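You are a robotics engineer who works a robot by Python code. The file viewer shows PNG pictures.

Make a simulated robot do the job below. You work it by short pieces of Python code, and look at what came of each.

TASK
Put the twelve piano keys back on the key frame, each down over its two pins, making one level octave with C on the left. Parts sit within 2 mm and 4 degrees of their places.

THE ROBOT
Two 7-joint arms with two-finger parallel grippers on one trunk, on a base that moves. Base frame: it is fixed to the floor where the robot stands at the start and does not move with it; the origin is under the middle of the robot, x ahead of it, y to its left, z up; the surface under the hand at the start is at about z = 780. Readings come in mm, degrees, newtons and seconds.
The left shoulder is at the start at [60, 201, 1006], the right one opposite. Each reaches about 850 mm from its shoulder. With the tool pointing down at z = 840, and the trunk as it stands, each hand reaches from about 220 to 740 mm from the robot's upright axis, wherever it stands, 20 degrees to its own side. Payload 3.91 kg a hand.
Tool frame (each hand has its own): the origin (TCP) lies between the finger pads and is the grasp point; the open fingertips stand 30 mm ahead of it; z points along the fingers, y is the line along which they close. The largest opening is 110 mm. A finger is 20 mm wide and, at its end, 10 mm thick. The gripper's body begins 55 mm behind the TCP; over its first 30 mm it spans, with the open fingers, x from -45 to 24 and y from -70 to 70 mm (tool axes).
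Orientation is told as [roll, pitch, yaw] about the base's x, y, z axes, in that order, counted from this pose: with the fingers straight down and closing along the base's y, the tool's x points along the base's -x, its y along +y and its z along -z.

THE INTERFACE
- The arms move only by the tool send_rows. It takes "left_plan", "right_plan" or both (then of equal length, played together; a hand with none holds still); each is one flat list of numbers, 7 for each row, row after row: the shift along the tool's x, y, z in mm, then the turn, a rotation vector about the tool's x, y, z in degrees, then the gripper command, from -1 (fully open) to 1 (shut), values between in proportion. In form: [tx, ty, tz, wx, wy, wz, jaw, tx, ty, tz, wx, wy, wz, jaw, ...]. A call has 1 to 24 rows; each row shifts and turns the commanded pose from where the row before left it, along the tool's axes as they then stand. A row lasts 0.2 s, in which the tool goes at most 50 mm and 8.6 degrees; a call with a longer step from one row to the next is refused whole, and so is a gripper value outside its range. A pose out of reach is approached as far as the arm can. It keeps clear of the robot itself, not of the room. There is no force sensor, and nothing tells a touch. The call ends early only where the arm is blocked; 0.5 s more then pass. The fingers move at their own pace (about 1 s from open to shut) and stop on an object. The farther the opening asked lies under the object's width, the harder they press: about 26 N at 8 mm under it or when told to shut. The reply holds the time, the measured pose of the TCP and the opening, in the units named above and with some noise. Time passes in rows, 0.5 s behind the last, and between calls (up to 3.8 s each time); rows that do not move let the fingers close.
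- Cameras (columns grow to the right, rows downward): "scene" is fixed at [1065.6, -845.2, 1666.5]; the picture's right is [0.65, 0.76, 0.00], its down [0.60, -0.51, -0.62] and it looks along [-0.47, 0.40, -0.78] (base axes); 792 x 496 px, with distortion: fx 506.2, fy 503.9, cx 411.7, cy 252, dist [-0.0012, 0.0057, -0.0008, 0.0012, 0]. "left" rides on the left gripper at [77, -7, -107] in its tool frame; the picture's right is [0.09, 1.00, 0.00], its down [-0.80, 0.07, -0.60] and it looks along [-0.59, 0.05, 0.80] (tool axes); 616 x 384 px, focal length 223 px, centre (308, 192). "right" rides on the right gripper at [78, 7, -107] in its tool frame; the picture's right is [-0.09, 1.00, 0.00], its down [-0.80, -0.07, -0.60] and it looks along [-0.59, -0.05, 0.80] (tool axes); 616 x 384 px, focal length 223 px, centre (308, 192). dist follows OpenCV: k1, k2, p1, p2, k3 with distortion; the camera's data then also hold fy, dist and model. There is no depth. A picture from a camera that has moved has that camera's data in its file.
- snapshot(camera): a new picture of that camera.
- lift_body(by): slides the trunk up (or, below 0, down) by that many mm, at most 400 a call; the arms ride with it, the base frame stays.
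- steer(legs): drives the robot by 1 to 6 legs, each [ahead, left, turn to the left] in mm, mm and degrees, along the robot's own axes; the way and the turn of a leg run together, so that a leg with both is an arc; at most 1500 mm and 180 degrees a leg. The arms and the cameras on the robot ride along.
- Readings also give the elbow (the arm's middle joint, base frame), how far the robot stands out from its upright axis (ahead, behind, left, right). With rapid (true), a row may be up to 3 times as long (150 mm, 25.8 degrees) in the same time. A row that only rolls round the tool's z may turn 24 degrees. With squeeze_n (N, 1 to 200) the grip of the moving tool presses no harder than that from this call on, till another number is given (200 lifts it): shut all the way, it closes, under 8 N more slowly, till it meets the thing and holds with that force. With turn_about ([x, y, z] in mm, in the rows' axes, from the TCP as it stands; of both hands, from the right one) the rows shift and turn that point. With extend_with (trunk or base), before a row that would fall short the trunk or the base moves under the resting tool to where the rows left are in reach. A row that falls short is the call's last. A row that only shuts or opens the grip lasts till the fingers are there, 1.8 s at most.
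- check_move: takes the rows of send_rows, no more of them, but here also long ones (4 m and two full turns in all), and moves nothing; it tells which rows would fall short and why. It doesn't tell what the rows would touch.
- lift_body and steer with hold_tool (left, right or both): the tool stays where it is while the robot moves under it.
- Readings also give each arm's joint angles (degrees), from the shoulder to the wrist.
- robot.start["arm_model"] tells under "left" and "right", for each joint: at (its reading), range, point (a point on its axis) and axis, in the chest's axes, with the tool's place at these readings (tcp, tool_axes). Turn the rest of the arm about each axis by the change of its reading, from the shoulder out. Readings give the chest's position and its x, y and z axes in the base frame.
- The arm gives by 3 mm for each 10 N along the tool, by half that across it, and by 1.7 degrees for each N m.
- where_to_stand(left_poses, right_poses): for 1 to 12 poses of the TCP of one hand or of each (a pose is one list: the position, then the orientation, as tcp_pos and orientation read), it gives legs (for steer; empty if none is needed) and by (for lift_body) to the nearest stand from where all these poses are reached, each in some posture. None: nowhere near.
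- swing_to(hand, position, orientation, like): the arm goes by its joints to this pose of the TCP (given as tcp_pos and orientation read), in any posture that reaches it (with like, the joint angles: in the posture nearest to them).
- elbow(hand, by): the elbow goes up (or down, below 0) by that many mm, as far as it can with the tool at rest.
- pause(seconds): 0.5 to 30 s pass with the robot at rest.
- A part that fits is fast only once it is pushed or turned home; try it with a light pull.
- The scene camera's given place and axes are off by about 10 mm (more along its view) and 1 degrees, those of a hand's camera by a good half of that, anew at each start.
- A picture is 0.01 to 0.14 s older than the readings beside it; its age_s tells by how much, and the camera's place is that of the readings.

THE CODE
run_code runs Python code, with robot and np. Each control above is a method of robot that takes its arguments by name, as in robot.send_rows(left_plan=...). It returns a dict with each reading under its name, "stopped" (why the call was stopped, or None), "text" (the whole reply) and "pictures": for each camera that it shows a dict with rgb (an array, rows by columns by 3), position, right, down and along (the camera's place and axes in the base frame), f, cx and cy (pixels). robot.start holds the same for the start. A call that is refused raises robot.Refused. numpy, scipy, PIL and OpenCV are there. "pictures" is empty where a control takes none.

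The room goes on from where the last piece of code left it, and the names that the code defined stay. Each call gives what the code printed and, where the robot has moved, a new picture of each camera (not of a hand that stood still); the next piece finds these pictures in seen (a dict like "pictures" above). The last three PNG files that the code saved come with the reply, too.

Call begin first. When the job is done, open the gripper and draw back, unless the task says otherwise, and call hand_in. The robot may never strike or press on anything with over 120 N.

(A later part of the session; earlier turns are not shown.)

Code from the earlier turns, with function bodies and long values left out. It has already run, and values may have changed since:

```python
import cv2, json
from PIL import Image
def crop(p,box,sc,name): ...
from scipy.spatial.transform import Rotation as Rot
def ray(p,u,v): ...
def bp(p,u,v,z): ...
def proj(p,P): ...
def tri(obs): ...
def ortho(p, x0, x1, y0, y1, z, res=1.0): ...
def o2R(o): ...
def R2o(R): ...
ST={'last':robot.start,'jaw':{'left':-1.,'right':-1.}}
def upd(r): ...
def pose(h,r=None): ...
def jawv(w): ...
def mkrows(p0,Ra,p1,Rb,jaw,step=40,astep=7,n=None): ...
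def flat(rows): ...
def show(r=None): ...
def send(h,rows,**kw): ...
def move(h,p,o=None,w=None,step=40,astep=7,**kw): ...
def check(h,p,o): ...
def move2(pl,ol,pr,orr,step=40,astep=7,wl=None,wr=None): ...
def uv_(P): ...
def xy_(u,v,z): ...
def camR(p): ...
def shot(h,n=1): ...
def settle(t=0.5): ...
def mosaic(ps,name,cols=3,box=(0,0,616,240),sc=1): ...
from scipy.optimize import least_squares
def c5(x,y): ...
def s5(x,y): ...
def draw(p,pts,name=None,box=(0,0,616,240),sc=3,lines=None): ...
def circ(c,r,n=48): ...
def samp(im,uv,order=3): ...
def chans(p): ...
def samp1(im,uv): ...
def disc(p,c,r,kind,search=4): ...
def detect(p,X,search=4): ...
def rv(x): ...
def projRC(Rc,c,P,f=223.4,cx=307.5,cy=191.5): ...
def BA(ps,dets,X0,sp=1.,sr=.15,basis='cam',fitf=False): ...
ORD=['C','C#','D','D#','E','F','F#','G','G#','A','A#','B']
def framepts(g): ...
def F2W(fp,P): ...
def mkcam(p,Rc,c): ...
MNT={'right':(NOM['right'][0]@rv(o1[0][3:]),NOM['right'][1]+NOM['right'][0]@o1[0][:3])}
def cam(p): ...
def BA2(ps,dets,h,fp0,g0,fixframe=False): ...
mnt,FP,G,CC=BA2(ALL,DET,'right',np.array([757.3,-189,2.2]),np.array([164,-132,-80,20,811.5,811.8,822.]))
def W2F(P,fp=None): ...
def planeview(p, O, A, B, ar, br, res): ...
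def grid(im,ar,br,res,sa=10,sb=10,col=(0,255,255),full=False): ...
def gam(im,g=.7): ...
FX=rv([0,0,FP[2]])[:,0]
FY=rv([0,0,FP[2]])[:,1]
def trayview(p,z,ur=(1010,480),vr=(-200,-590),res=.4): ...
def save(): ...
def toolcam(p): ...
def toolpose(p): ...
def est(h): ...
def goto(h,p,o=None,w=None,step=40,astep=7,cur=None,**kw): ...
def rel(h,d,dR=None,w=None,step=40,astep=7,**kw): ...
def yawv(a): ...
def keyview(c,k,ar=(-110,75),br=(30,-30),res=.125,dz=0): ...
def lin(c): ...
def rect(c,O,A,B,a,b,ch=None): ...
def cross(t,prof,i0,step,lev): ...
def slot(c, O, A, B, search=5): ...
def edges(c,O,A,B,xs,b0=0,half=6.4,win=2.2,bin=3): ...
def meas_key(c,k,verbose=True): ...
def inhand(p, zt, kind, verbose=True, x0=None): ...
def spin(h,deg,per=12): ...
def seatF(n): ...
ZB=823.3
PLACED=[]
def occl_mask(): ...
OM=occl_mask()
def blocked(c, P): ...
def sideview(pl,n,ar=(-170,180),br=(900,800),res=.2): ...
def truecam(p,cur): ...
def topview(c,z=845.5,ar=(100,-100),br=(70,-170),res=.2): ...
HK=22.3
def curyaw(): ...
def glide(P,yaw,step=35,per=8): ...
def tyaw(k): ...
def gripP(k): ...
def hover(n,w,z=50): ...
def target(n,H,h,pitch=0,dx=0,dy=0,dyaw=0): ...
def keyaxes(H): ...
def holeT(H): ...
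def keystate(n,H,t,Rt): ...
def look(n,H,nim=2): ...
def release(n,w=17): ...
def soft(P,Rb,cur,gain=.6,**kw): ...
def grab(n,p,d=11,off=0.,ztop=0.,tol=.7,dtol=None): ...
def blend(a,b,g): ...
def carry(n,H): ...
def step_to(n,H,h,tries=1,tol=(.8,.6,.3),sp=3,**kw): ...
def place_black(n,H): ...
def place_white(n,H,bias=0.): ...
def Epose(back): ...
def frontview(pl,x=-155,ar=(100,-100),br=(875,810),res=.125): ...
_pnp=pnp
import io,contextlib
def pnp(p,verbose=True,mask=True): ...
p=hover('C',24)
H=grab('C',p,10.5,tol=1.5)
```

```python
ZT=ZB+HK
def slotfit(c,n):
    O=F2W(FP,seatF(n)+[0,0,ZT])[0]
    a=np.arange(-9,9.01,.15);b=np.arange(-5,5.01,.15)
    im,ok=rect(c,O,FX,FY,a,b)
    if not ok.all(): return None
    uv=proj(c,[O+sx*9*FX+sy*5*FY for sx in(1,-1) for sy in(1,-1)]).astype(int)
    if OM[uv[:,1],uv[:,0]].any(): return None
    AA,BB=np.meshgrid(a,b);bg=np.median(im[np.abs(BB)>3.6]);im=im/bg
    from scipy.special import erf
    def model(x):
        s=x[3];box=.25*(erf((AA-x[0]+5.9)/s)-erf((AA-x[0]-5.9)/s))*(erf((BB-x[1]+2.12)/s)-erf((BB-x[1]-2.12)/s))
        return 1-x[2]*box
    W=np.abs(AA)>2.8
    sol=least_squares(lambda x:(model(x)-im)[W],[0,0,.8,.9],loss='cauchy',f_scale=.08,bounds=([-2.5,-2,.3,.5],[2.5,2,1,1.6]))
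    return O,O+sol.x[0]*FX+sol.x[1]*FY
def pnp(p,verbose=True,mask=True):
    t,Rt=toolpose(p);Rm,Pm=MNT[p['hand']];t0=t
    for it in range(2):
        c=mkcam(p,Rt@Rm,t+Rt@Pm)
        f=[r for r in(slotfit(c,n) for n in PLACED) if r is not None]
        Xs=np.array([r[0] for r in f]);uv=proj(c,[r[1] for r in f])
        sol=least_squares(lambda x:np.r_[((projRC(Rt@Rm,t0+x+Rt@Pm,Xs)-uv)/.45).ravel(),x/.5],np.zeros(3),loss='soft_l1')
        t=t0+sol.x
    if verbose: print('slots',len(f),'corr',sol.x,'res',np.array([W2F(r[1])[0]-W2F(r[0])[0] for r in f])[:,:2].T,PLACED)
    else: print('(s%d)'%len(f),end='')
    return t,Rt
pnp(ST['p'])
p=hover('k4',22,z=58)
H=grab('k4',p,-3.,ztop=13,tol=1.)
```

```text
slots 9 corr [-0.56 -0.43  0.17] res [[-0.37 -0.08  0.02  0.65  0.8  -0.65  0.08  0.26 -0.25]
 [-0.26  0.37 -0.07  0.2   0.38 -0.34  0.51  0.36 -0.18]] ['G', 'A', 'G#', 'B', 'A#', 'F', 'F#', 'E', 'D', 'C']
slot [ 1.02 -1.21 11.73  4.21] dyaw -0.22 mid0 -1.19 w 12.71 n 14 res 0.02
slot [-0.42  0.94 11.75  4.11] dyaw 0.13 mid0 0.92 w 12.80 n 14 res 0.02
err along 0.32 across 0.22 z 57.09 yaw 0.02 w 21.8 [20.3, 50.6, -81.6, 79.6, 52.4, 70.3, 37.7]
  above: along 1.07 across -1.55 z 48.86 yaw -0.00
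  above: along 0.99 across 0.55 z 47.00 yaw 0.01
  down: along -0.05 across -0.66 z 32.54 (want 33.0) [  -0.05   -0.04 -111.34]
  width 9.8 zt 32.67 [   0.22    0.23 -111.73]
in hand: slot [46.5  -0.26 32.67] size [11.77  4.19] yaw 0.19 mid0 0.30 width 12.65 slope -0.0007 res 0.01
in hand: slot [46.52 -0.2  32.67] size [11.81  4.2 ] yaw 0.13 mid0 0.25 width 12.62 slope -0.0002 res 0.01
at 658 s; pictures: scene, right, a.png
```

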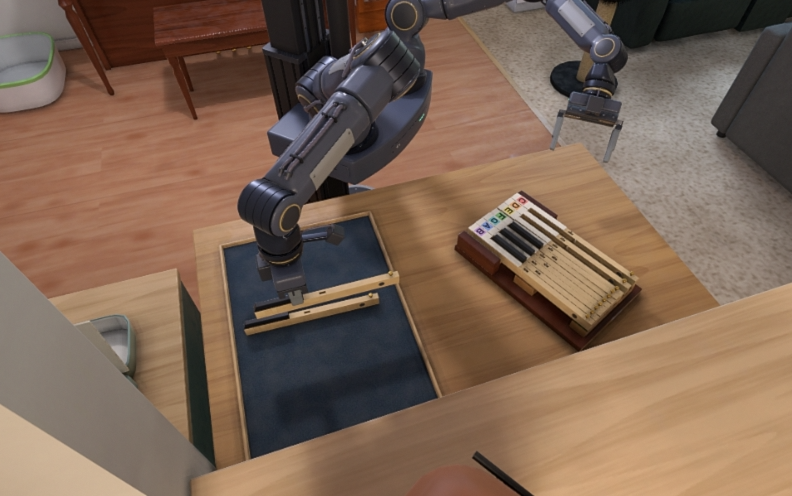

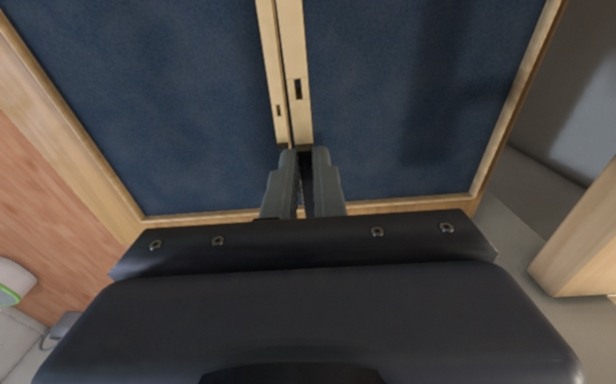

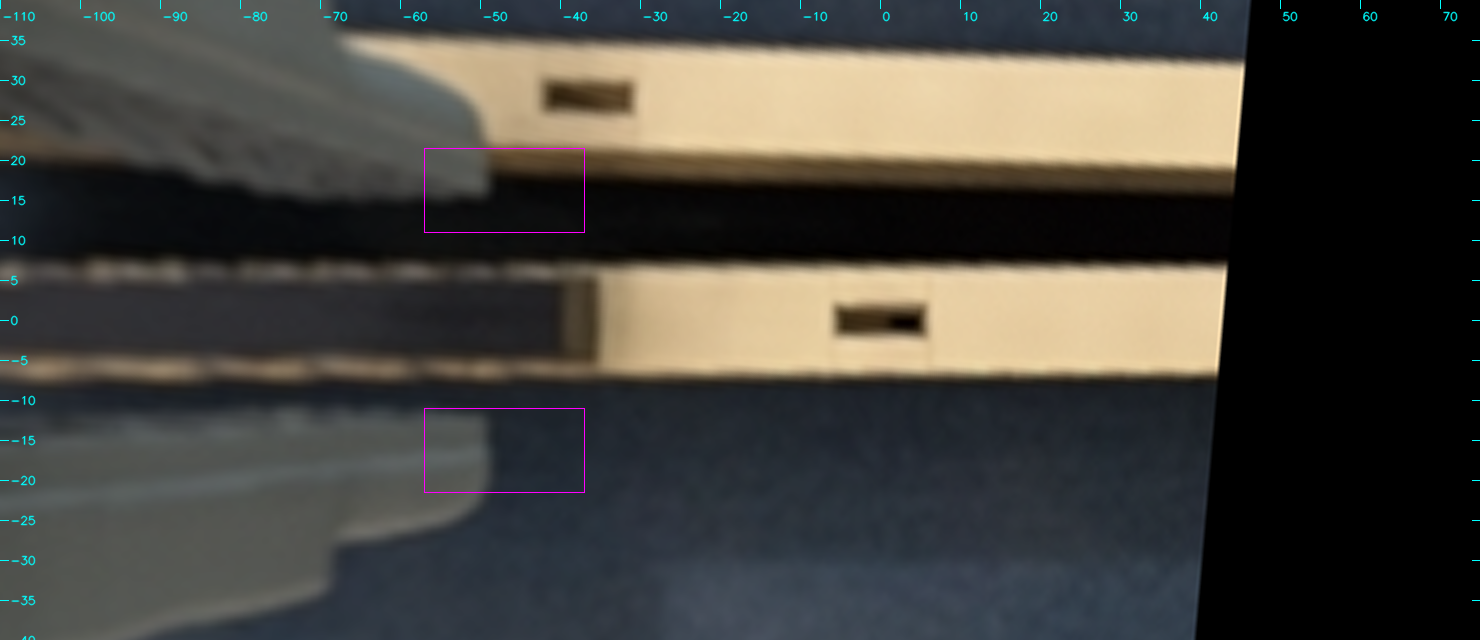

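```python
def place_black(n,H):
    ok=step_to(n,H,35,3,dx=.3,pitch=.7)
    for h,pitch,tr in((28.5,1.5,3),(24,1.5,1),(18,1.5,1),(11,1,1),(5.5,.4,1),(2.2,0,1)):
        if not ok: break
        ok=step_to(n,H,h,tr,pitch=pitch,dx=.3 if h>10 else .1)
    if ok: release(n,16)
    return ok
H['yaw']=.05;H['S'][1]=-.12
carry('D#',H)
place_black('D#',H)
```

```text
(s9)   D# dx 0.15 dy 1.37 h 56.40 | yaw 0.36 pitch 0.41 roll -0.03 | slot moved [-0.03  0.03] kyaw -0.64 | vs reading [-0.29  0.37 -0.49]
(s8)   D# dx -0.93 dy 0.29 h 45.85 | yaw -0.11 pitch 0.13 roll 0.05 | slot moved [-0.03  0.03] kyaw 0.46 | vs reading [ 0.56 -0.2   0.26]
(s9)   D# dx -0.61 dy 0.97 h 40.37 | yaw -0.16 pitch 0.03 roll 0.08 | slot moved [-0.04  0.03] kyaw -0.06 | vs reading [-0.1  -0.69 -0.16]
(s9)   D# dx -0.53 dy 0.53 h 35.25 | yaw -0.20 pitch 0.62 roll 0.08 | slot moved [-0.04  0.03] kyaw 0.36 | vs reading [ 0.02 -0.01  0.14]
(s8)   D# dx -0.27 dy 0.08 h 35.04 | yaw -0.20 pitch 0.62 roll 0.08 | slot moved [-0.03  0.03] kyaw 0.28 | vs reading [0.56 0.36 0.22]
(s8)   D# dx 0.50 dy 0.29 h 27.89 | yaw -0.12 pitch 1.05 roll 0.11 | slot moved [0.   0.02] kyaw 0.13 | vs reading [0.25 0.15 0.3 ]
(s8)   D# dx 0.88 dy 0.15 h 24.57 | yaw -0.22 pitch 1.64 roll 0.14 | slot moved [0.03 0.02] kyaw -0.02 | vs reading [ 0.51 -0.   -0.23]
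(s8)   D# dx 1.18 dy 0.47 h 17.84 | yaw 0.21 pitch 1.58 roll 0.16 | slot moved [0.03 0.17] kyaw -0.18 | vs reading [ 1.09 -0.57  0.05]
(s8)   D# dx 0.48 dy 0.12 h 10.05 | yaw 0.20 pitch 1.10 roll -0.25 | slot moved [0.07 0.15] kyaw -0.18 | vs reading [ 0.45 -0.55  0.22]
(s8)   D# dx 0.69 dy 0.35 h 4.91 | yaw 0.16 pitch 0.56 roll 0.33 | slot moved [0.04 0.1 ] kyaw -0.17 | vs reading [0.15 0.02 0.37]
(s9)   D# dx 0.07 dy 0.34 h 1.43 | yaw 0.22 pitch 0.09 roll 0.06 | slot moved [0.05 0.07] kyaw -0.15 | vs reading [-0.65  0.46 -0.05]
opened 15.6
slots 9 corr [ 0.77  0.25 -0.29] res [[-0.48 -0.14  0.02  0.74  0.87 -0.75  0.    0.1  -0.36]
 [-0.26  0.25 -0.19 -0.02  0.19 -0.36  0.48  0.45 -0.18]] ['G', 'A', 'G#', 'B', 'A#', 'F', 'F#', 'E', 'D', 'C', 'D#']
at 686 s; pictures: scene, right, b.png, a.png
```

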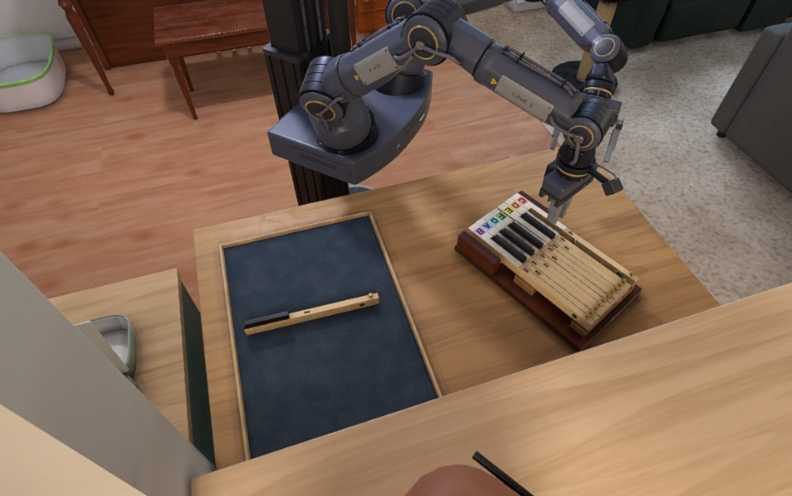

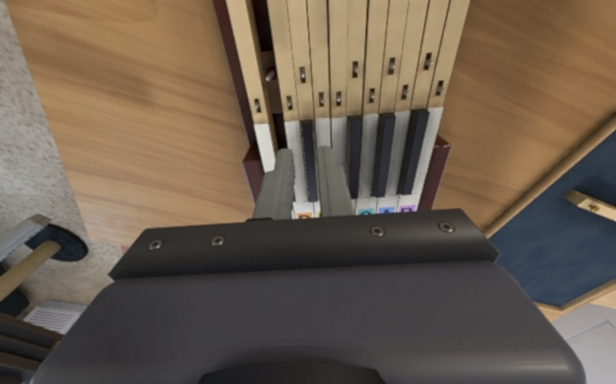

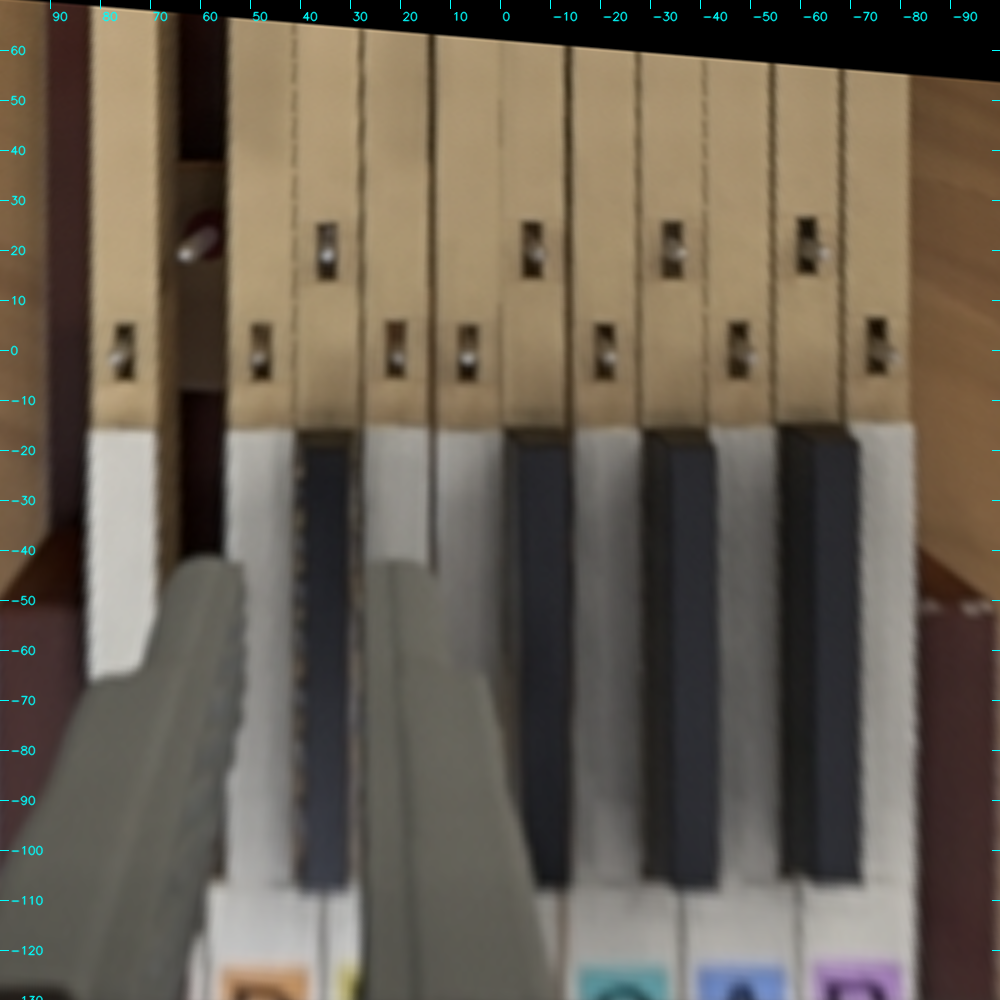

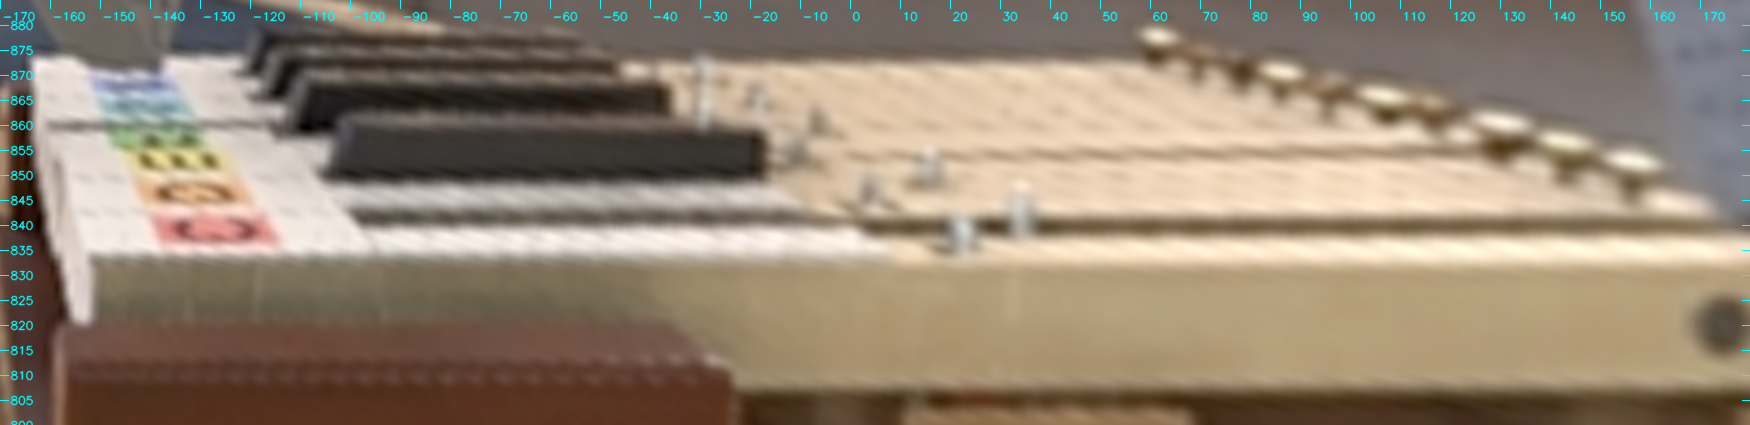

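```python
p=hover('k3',22,z=58)
H=grab('k3',p,-3.,ztop=13,tol=1.)
if H:
    H['yaw']=0.;H['S'][1]*=.5
    carry('C#',H)
    place_black('C#',H)
```

```text
slot [-0.16 -0.6  11.79  4.17] dyaw -0.34 mid0 -0.57 w 12.67 n 14 res 0.02
slot [ 0.29  0.   11.73  4.22] dyaw -0.01 mid0 -0.04 w 12.70 n 14 res 0.01
err along -0.48 across 0.42 z 58.34 yaw 0.38 w 21.6 [23.6, 49.2, -83.3, 83.0, 53.9, 70.2, 31.6]
  above: along -0.73 across 0.31 z 47.35 yaw -0.17
  down: along -0.12 across -0.67 z 33.65 (want 33.0) [   0.2     0.06 -113.24]
  width 10.1 zt 33.63 [   0.11    0.06 -113.23]
in hand: slot [46.72 -0.27 33.63] size [11.68  4.23] yaw 0.15 mid0 0.30 width 12.67 slope 0.0004 res 0.02
in hand: slot [46.74 -0.24 33.63] size [11.73  4.27] yaw 0.11 mid0 0.26 width 12.63 slope -0.0003 res 0.01
(s9)   C# dx -1.22 dy 0.20 h 54.69 | yaw -0.14 pitch 0.08 roll -0.38 | slot moved [-0.1  -0.02] kyaw 0.44 | vs reading [ 0.38 -0.45 -0.64]
(s9)   C# dx 0.51 dy -0.52 h 44.64 | yaw 0.38 pitch 0.01 roll 0.28 | slot moved [-0.09 -0.01] kyaw 0.31 | vs reading [ 0.21 -0.17 -0.28]
(s9)   C# dx -0.14 dy -0.20 h 40.12 | yaw -0.14 pitch -0.15 roll 0.37 | slot moved [-0.08 -0.03] kyaw -0.11 | vs reading [ 0.57 -0.33 -0.37]
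(s9)   C# dx -0.07 dy 0.02 h 35.12 | yaw -0.18 pitch 0.55 roll 0.11 | slot moved [-0.11 -0.03] kyaw 0.38 | vs reading [ 0.5  -0.52 -0.45]
(s9)   C# dx -0.81 dy 0.38 h 27.79 | yaw -0.17 pitch 1.23 roll -0.08 | slot moved [-0.1  -0.02] kyaw 0.22 | vs reading [ 0.59 -0.56 -0.31]
(s9)   C# dx 0.06 dy 0.24 h 28.35 | yaw -0.15 pitch 1.25 roll -0.09 | slot moved [-0.09 -0.01] kyaw 0.23 | vs reading [ 0.2  -0.9  -0.15]
(s9)   C# dx -0.06 dy -0.22 h 23.99 | yaw -0.04 pitch 1.50 roll 0.13 | slot moved [-0.06  0.06] kyaw 0.06 | vs reading [ 0.57 -0.03 -0.45]
(s9)   C# dx -0.34 dy -0.21 h 17.29 | yaw 0.04 pitch 1.56 roll 0.13 | slot moved [-0.03  0.06] kyaw -0.10 | vs reading [-0.02  0.17 -0.56]
(s9)   C# dx 0.25 dy 0.07 h 11.68 | yaw -0.02 pitch 0.99 roll -0.16 | slot moved [-0.03  0.09] kyaw -0.16 | vs reading [ 0.17 -1.54 -0.23]
(s9)   C# dx 0.17 dy -0.19 h 5.88 | yaw 0.02 pitch 0.82 roll -0.12 | slot moved [-0.03  0.08] kyaw -0.15 | vs reading [ 0.03 -0.17 -0.8 ]
(s9)   C# dx -0.09 dy -0.25 h 1.59 | yaw 0.03 pitch -0.12 roll -0.04 | slot moved [-0.    0.04] kyaw -0.06 | vs reading [-0.01 -0.53 -0.48]
opened 15.7
slots 9 corr [ 0.6  -0.42 -0.54] res [[-0.43 -0.16 -0.06  0.65  0.89 -0.71  0.07  0.1  -0.33]
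 [-0.34  0.26 -0.25  0.    0.19 -0.39  0.48  0.36  0.42]] ['G', 'A', 'G#', 'B', 'A#', 'F', 'F#', 'E', 'D', 'C', 'D#', 'C#']
at 734 s; pictures: scene, right, b.png, a.png
```

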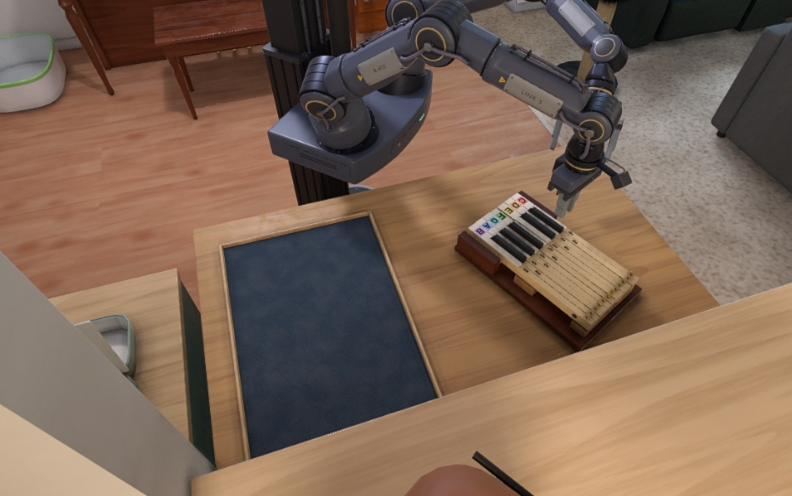

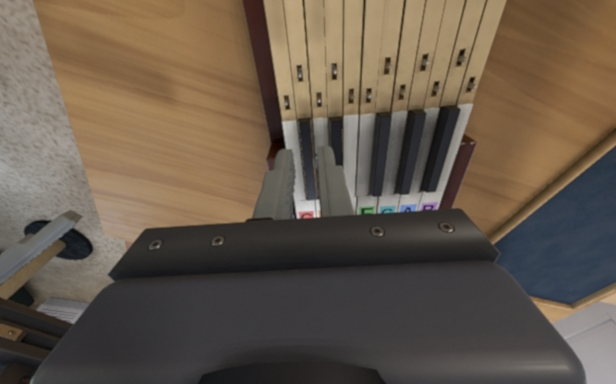

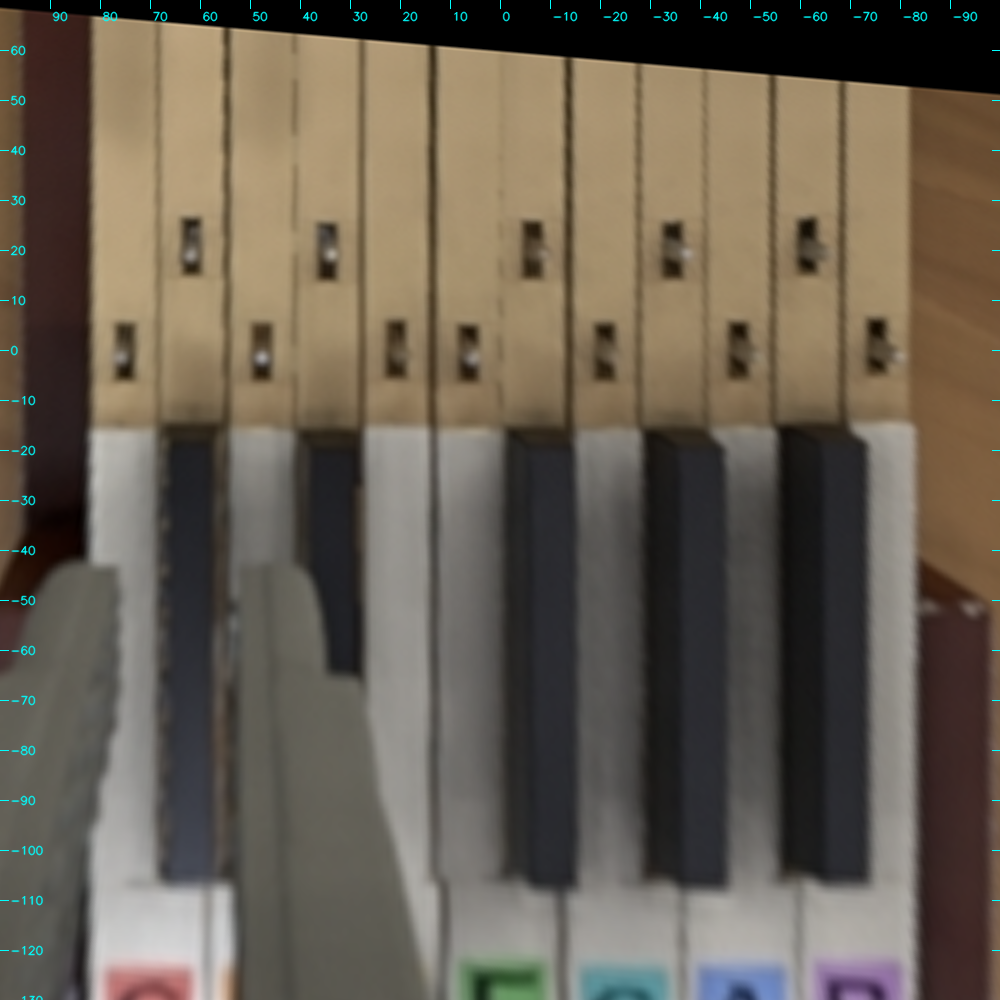

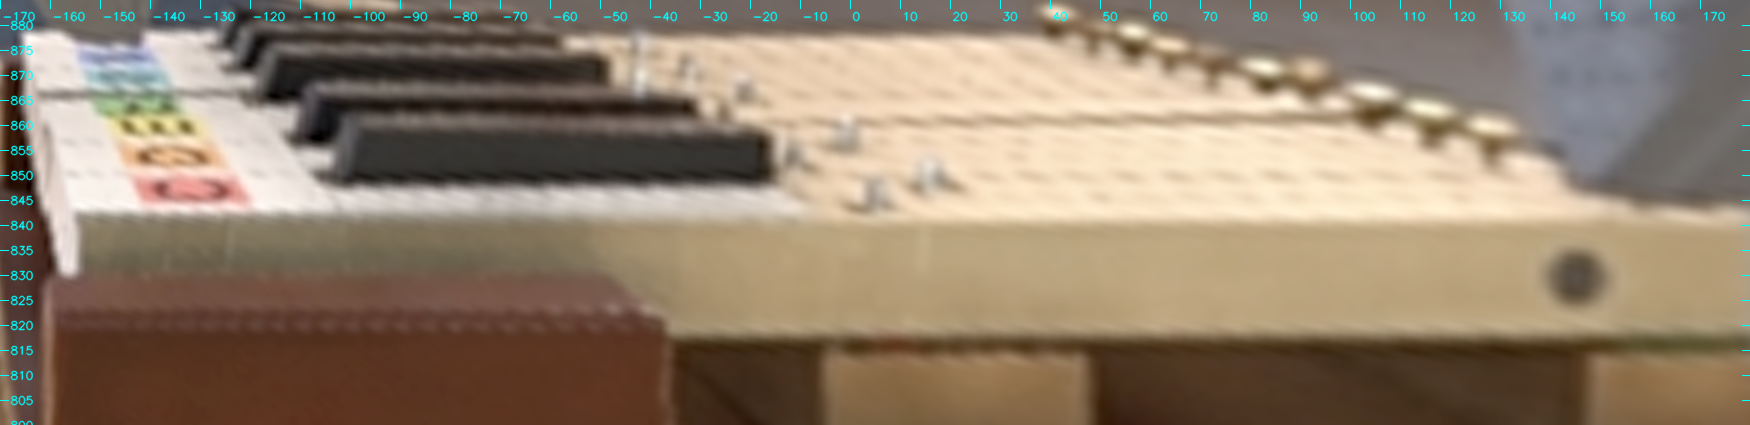

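```python
rel('right',[0,0,15],w=0)
LE=20.
RP=Rot.from_rotvec(-np.radians(LE)*FY).as_matrix()@o2R([0,0,FP[2]+180]);print(RP[:,2])
def presspose(y,x,dz):
    e=F2W(FP,[x,y,ZT+dz])[0]
    return e-RP@np.array([-10.,0,30])
print(check('right',presspose(6.83,95,30),RP),check('right',presspose(6.83,95,-2),RP))
goto('right',presspose(6.83,95,30),RP,step=20,astep=4);settle()
goto('right',presspose(6.83,95,8),RP,step=6);settle()
def edgez():
    t,Rt=est('right');return W2F(t+Rt@np.array([-10.,0,30]))[0]-[0,0,ZT]
SV=[]
def sv(): SV.append(sideview(cam(shot('left',3)),'F',br=(875,830)))
print(edgez());sv()
cur=blend((presspose(6.83,95,8),RP),est('right'),.6)
for dz in(3,.8,-.8):
    tg=(presspose(6.83,95,dz),RP)
    goto('right',*tg,cur=cur,step=1);settle();print(dz,edgez(),ST['last']['stopped']);sv()
    cur=blend(tg,est('right'),.3 if dz>1 else 0)
rel('right',[0,0,6],step=2);rel('right',[0,0,35],step=12);settle(1);sv()
Image.fromarray(np.vstack(SV)).save('a.png')
```

```text
[ 0.34  0.01 -0.94]
every row is in reach every row is in reach
[93.36  8.07  8.74]
3 [96.58  5.91  2.22] None
0.8 [96.53  5.6   1.55] None
-0.8 [95.85  6.08 -0.03] None
at 747 s; pictures: scene, right, a.png
```

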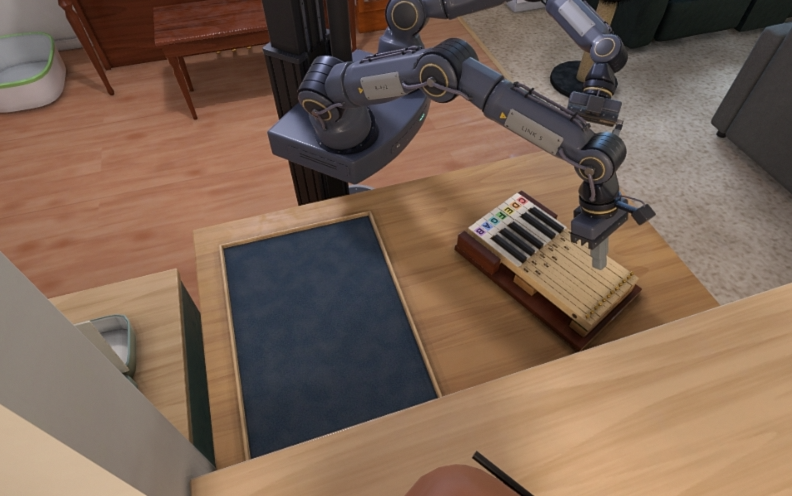

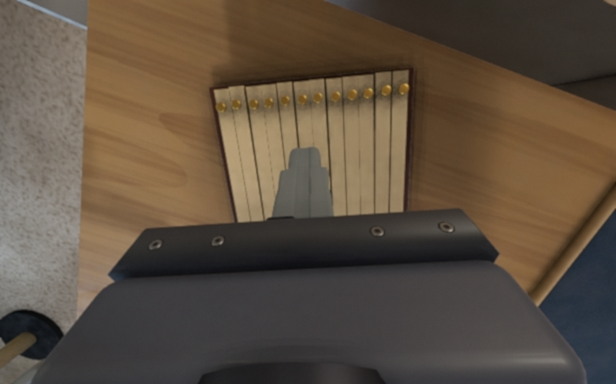

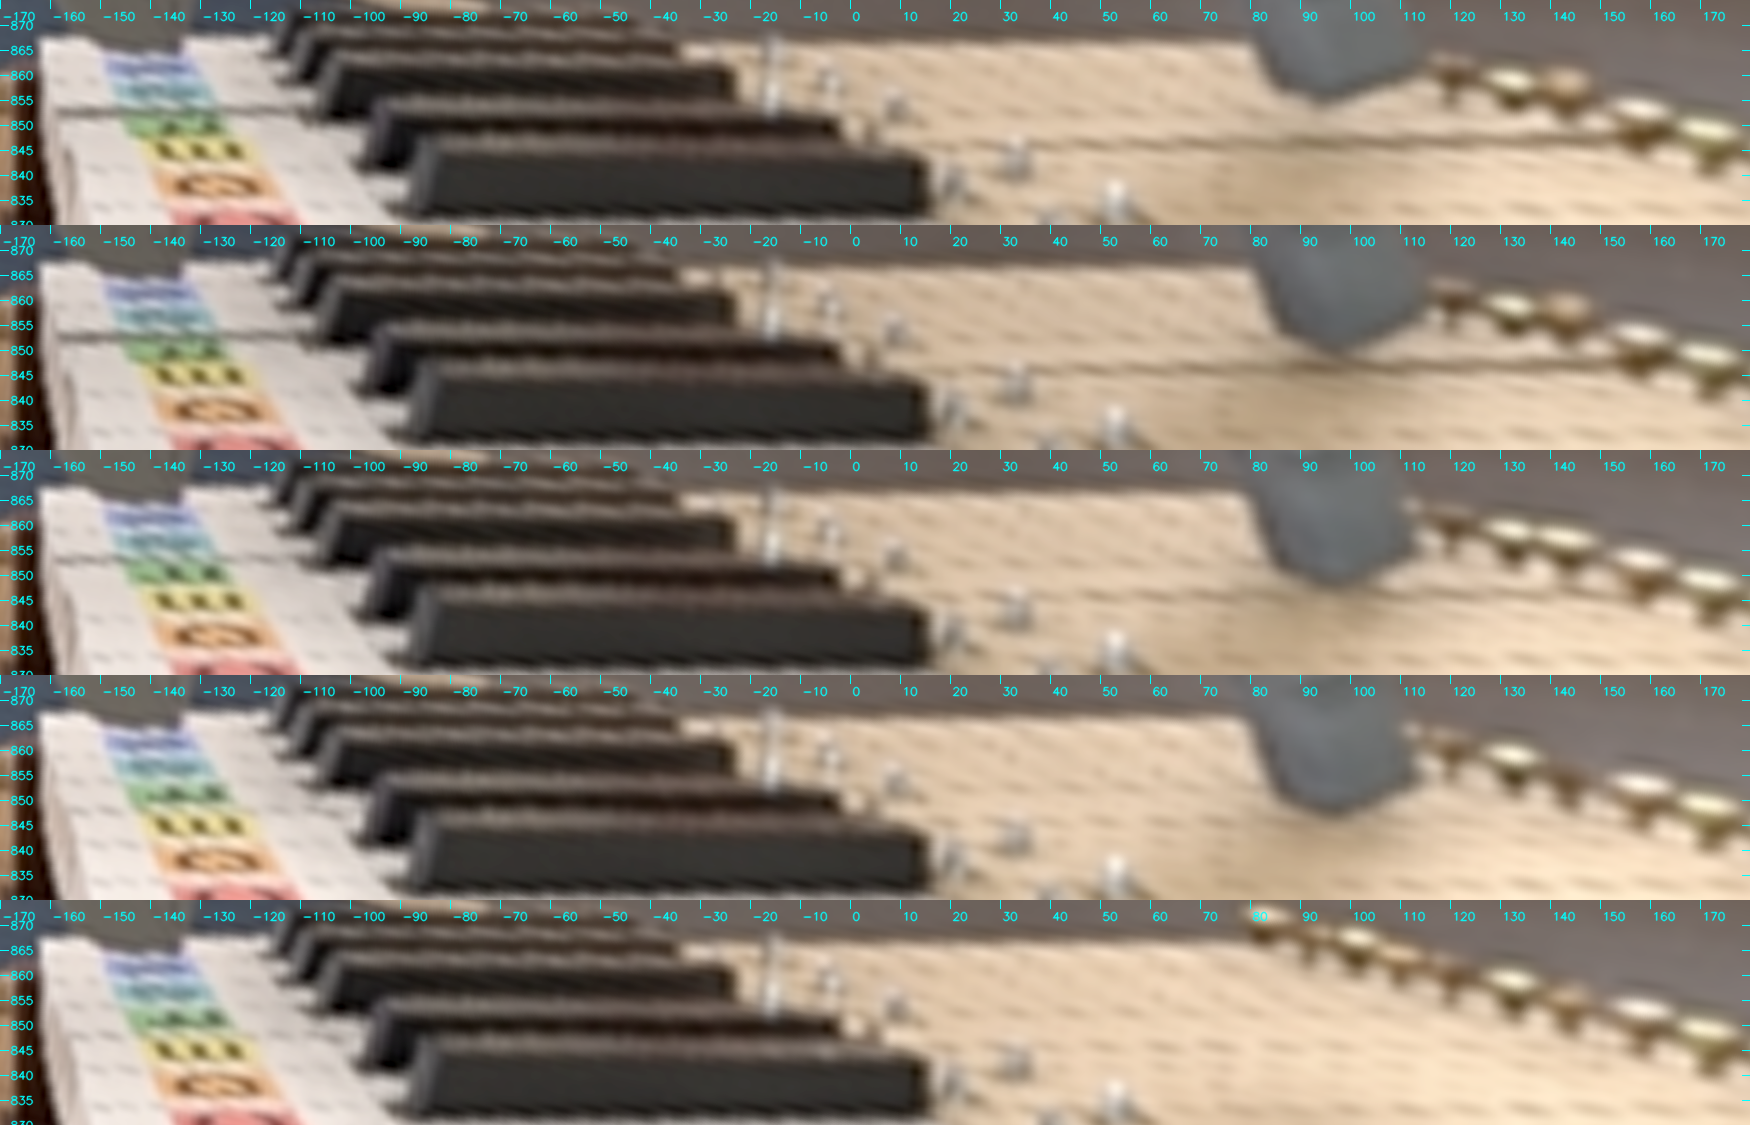

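```python
goto('right',[760,-200,960],[0,0,182],w=110,astep=5)
glide([735,-190,945],92);settle()
pt=shot('right',4);ct=cam(pt)
Image.fromarray(topview(ct,z=846.3,ar=(110,-110),br=(175,-175),res=.25)).save('b.png')
glide([590,-520,980],60)
goto('left',[560,-80,935],[0,-48,-25]);goto('left',[545,-196,900],[0,-50,2],step=25);settle();show()
pl=cam(shot('left',5))
Image.fromarray(np.vstack([frontview(pl,br=(878,810)),frontview(pl,145,br=(875,835))])).save('a.png')
```

```text
left [545.1, -199.3, 898.5] [0.5, -50.1, 1.6] w 110.0 q [-88.4, 70.2, -47.4, 98.1, 25.8, 2.2, 19.4] el [138.2, -207.0, 1222.5]
right [589.3, -523.0, 977.1] [0.3, -0.1, 60.2] w 109.7 q [-7.4, 21.6, -63.6, 87.0, 7.7, 67.1, -90.2] el [342.7, -378.8, 1306.3]
base [55.2, -179.7, 23.8] chest [55.4, -184.1, 1005.9] out [495.0, 287.0, 287.0, 590.0] t 757.5 stopped None
at 758 s; pictures: scene, right, left, b.png, a.png
```

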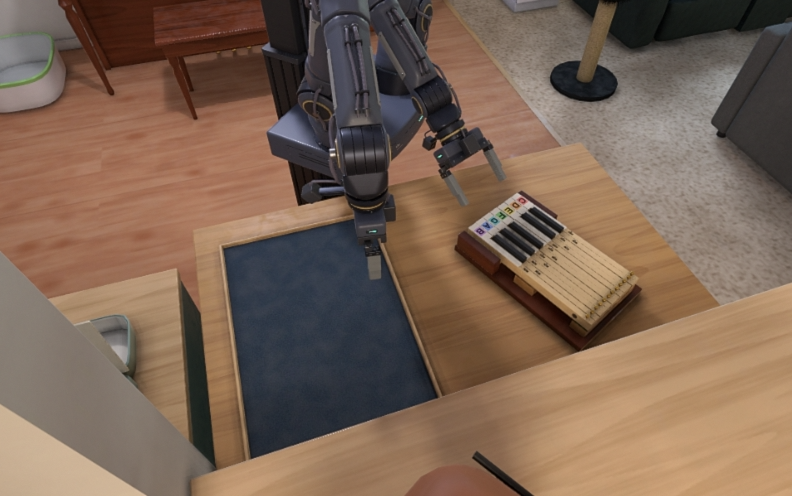

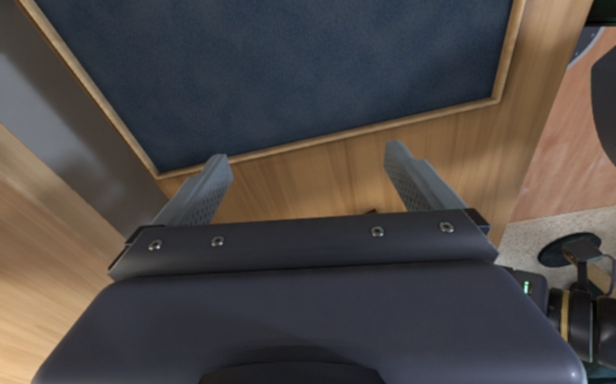

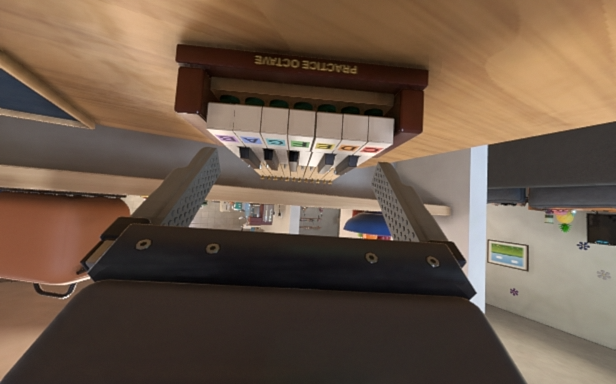

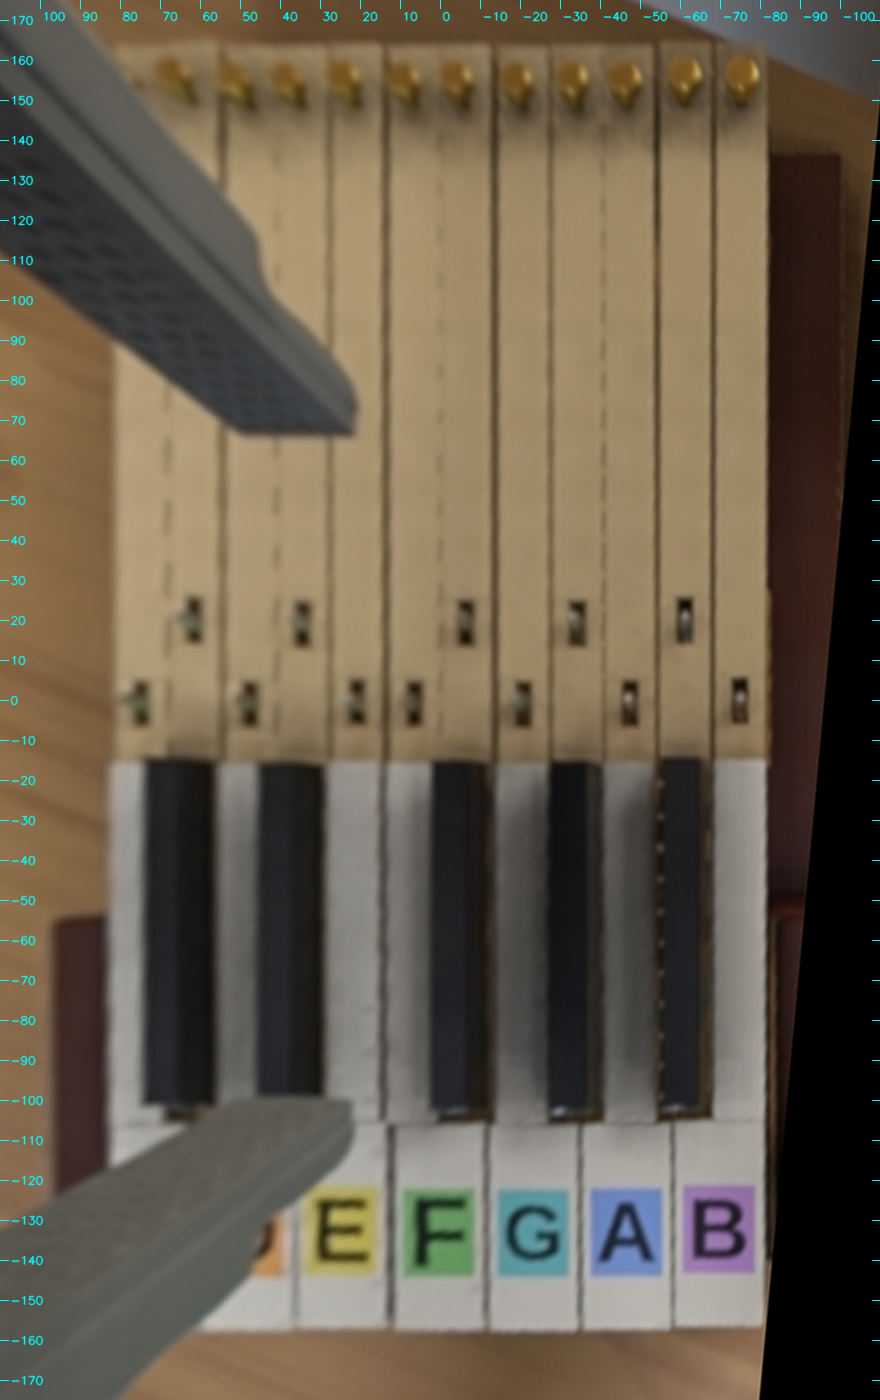

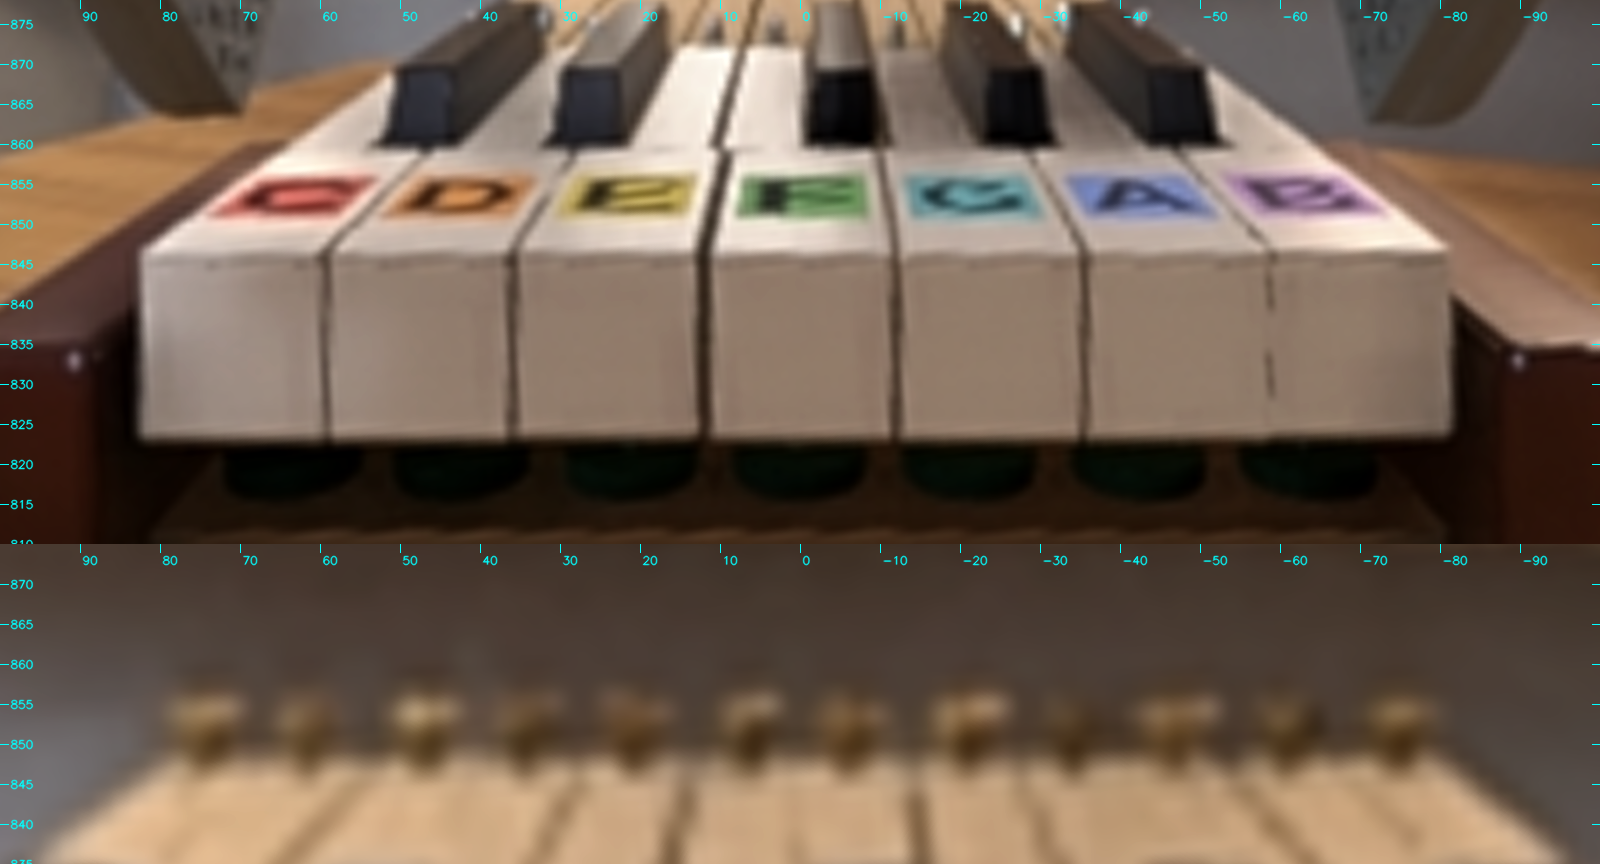

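```python
OMs=OM.copy();OM=OM*0
for n in ORD:
    r=slotfit(ct,n)
    print(n,None if r is None else (W2F(r[1])[0]-W2F(r[0])[0])[:2])
OM=OMs
settle(8);pl2=cam(shot('left',5))
Image.fromarray(frontview(pl2,br=(878,810))).save('a.png')
goto('left',[500,-90,990],[0,-35,-10]);goto('left',[420,80,1060],[0,0,10])
glide([470,-480,1060],23);settle(2);show()
scn=shot('scene',3)
a=cv2.resize(np.hstack([robot.start['pictures']['scene']['rgb'][170:480,200:660],scn['rgb'][170:480,200:660]]),None,fx=2,fy=2,interpolation=cv2.INTER_CUBIC)
Image.fromarray(a).save('b.png')
```

```text
C [-1.01  0.04]
C# [0.13 0.45]
D [-1.23  0.15]
D# [-0.93  0.64]
E [-0.58  0.57]
F [-0.94 -0.09]
F# [-0.59  0.57]
G [-1.2  -0.13]
G# [-0.67 -0.08]
A [-0.8   0.44]
A# [0.15 0.48]
B [-0.09  0.36]
left [419.3, 78.0, 1057.7] [-0.1, 0.0, 10.4] w 110.0 q [-62.0, 30.8, -52.2, 87.2, 4.5, 77.5, -1.3] el [116.7, 17.6, 1333.4]
right [471.4, -479.0, 1058.9] [-0.3, -0.2, 22.9] w 109.7 q [-31.1, -20.6, -45.5, 103.3, -34.4, 86.7, -11.9] el [163.6, -537.6, 1281.5]
base [55.2, -179.7, 23.8] chest [55.3, -183.2, 1005.2] out [488.0, 287.0, 295.0, 508.0] t 772.2 stopped None
at 772 s; pictures: scene, right, left, a.png, b.png
```

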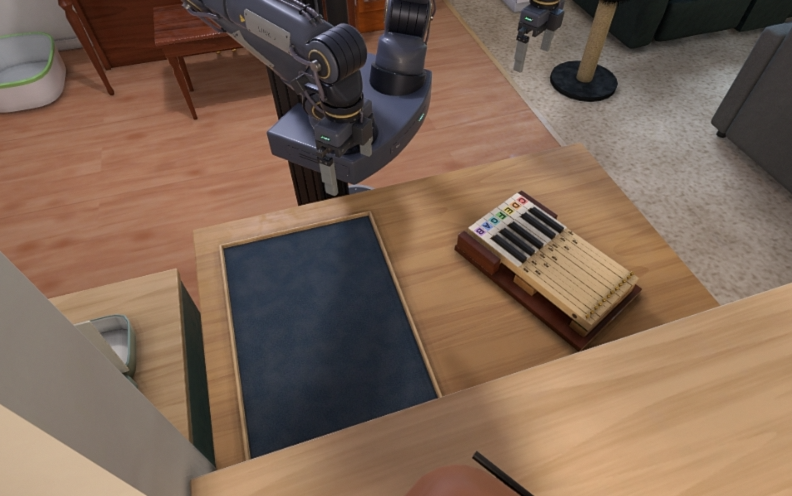

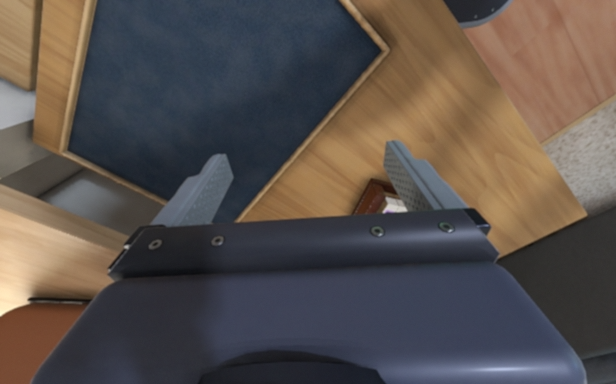

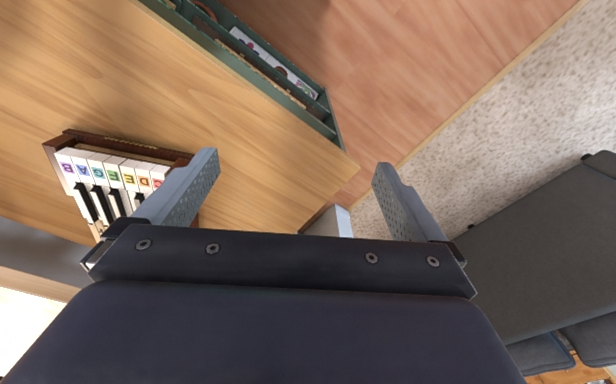

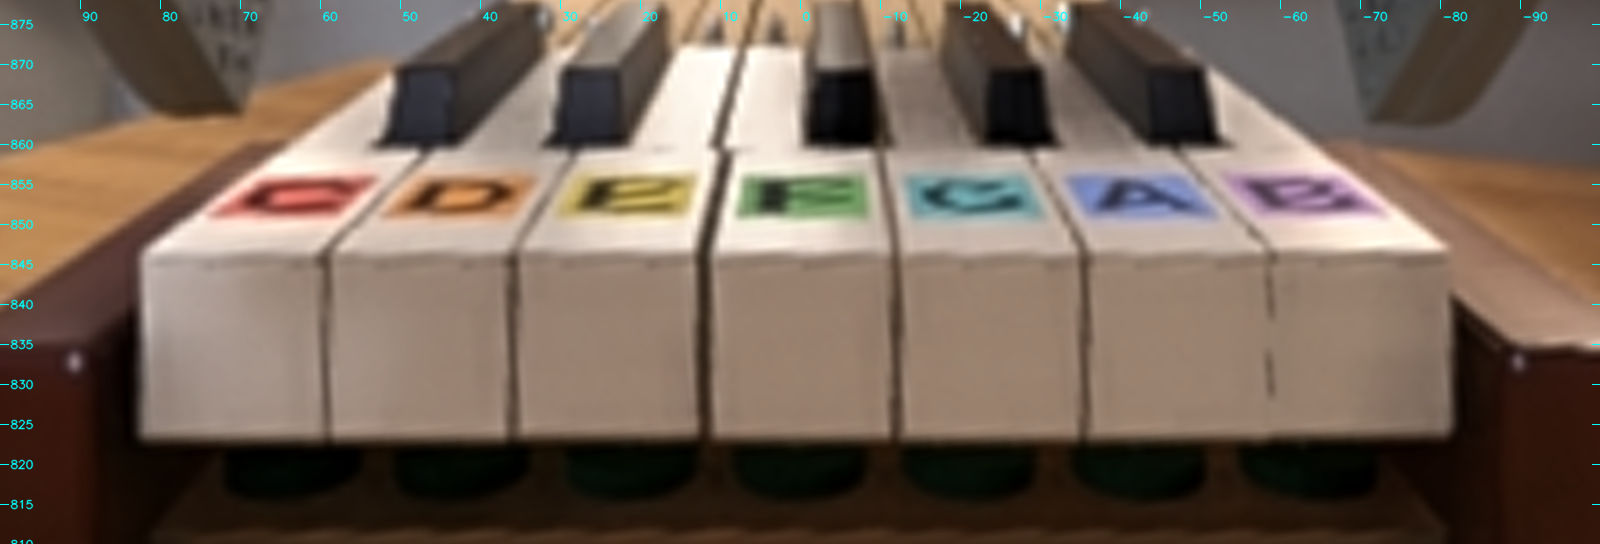

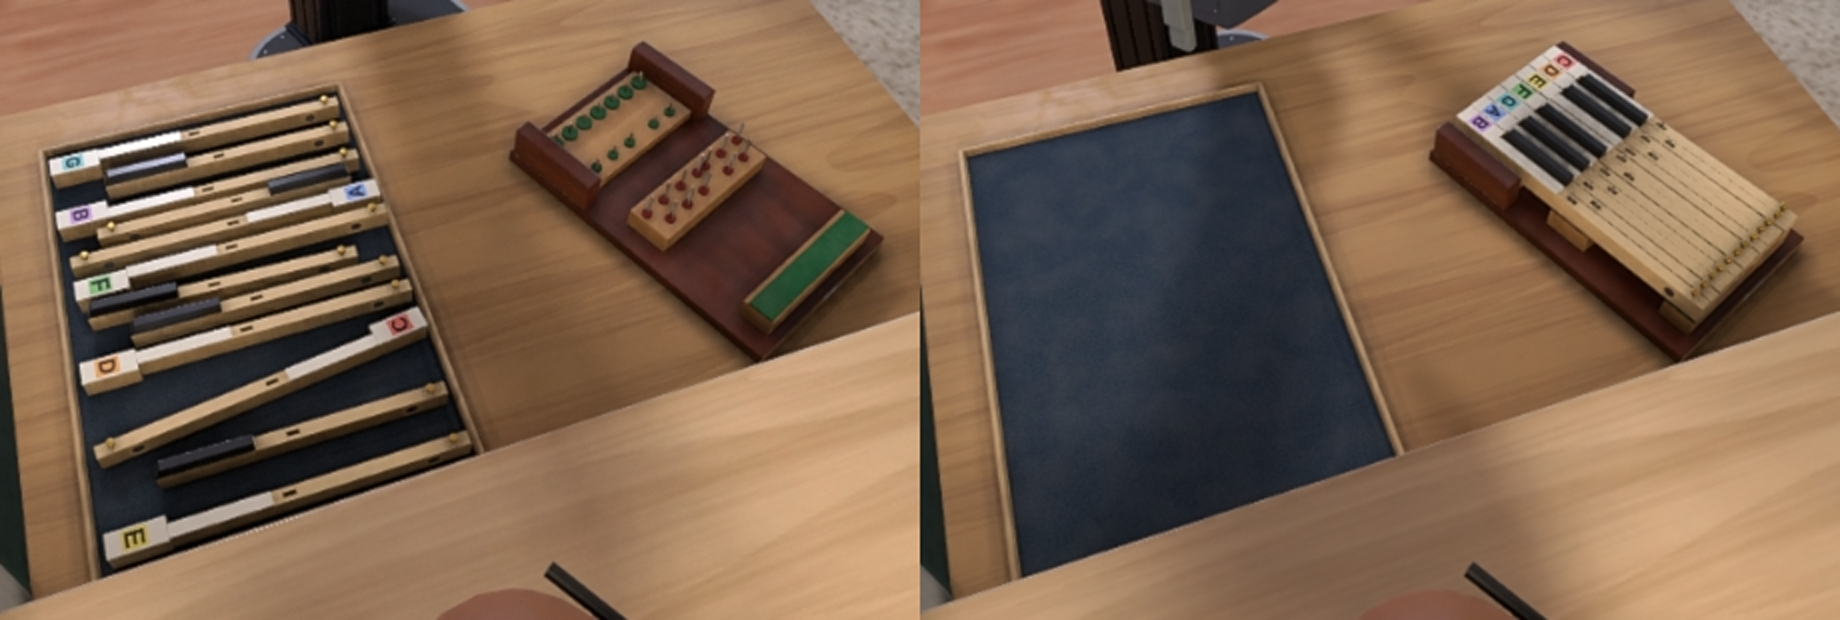

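Request:
hand_in()

```text
Handed in.
```

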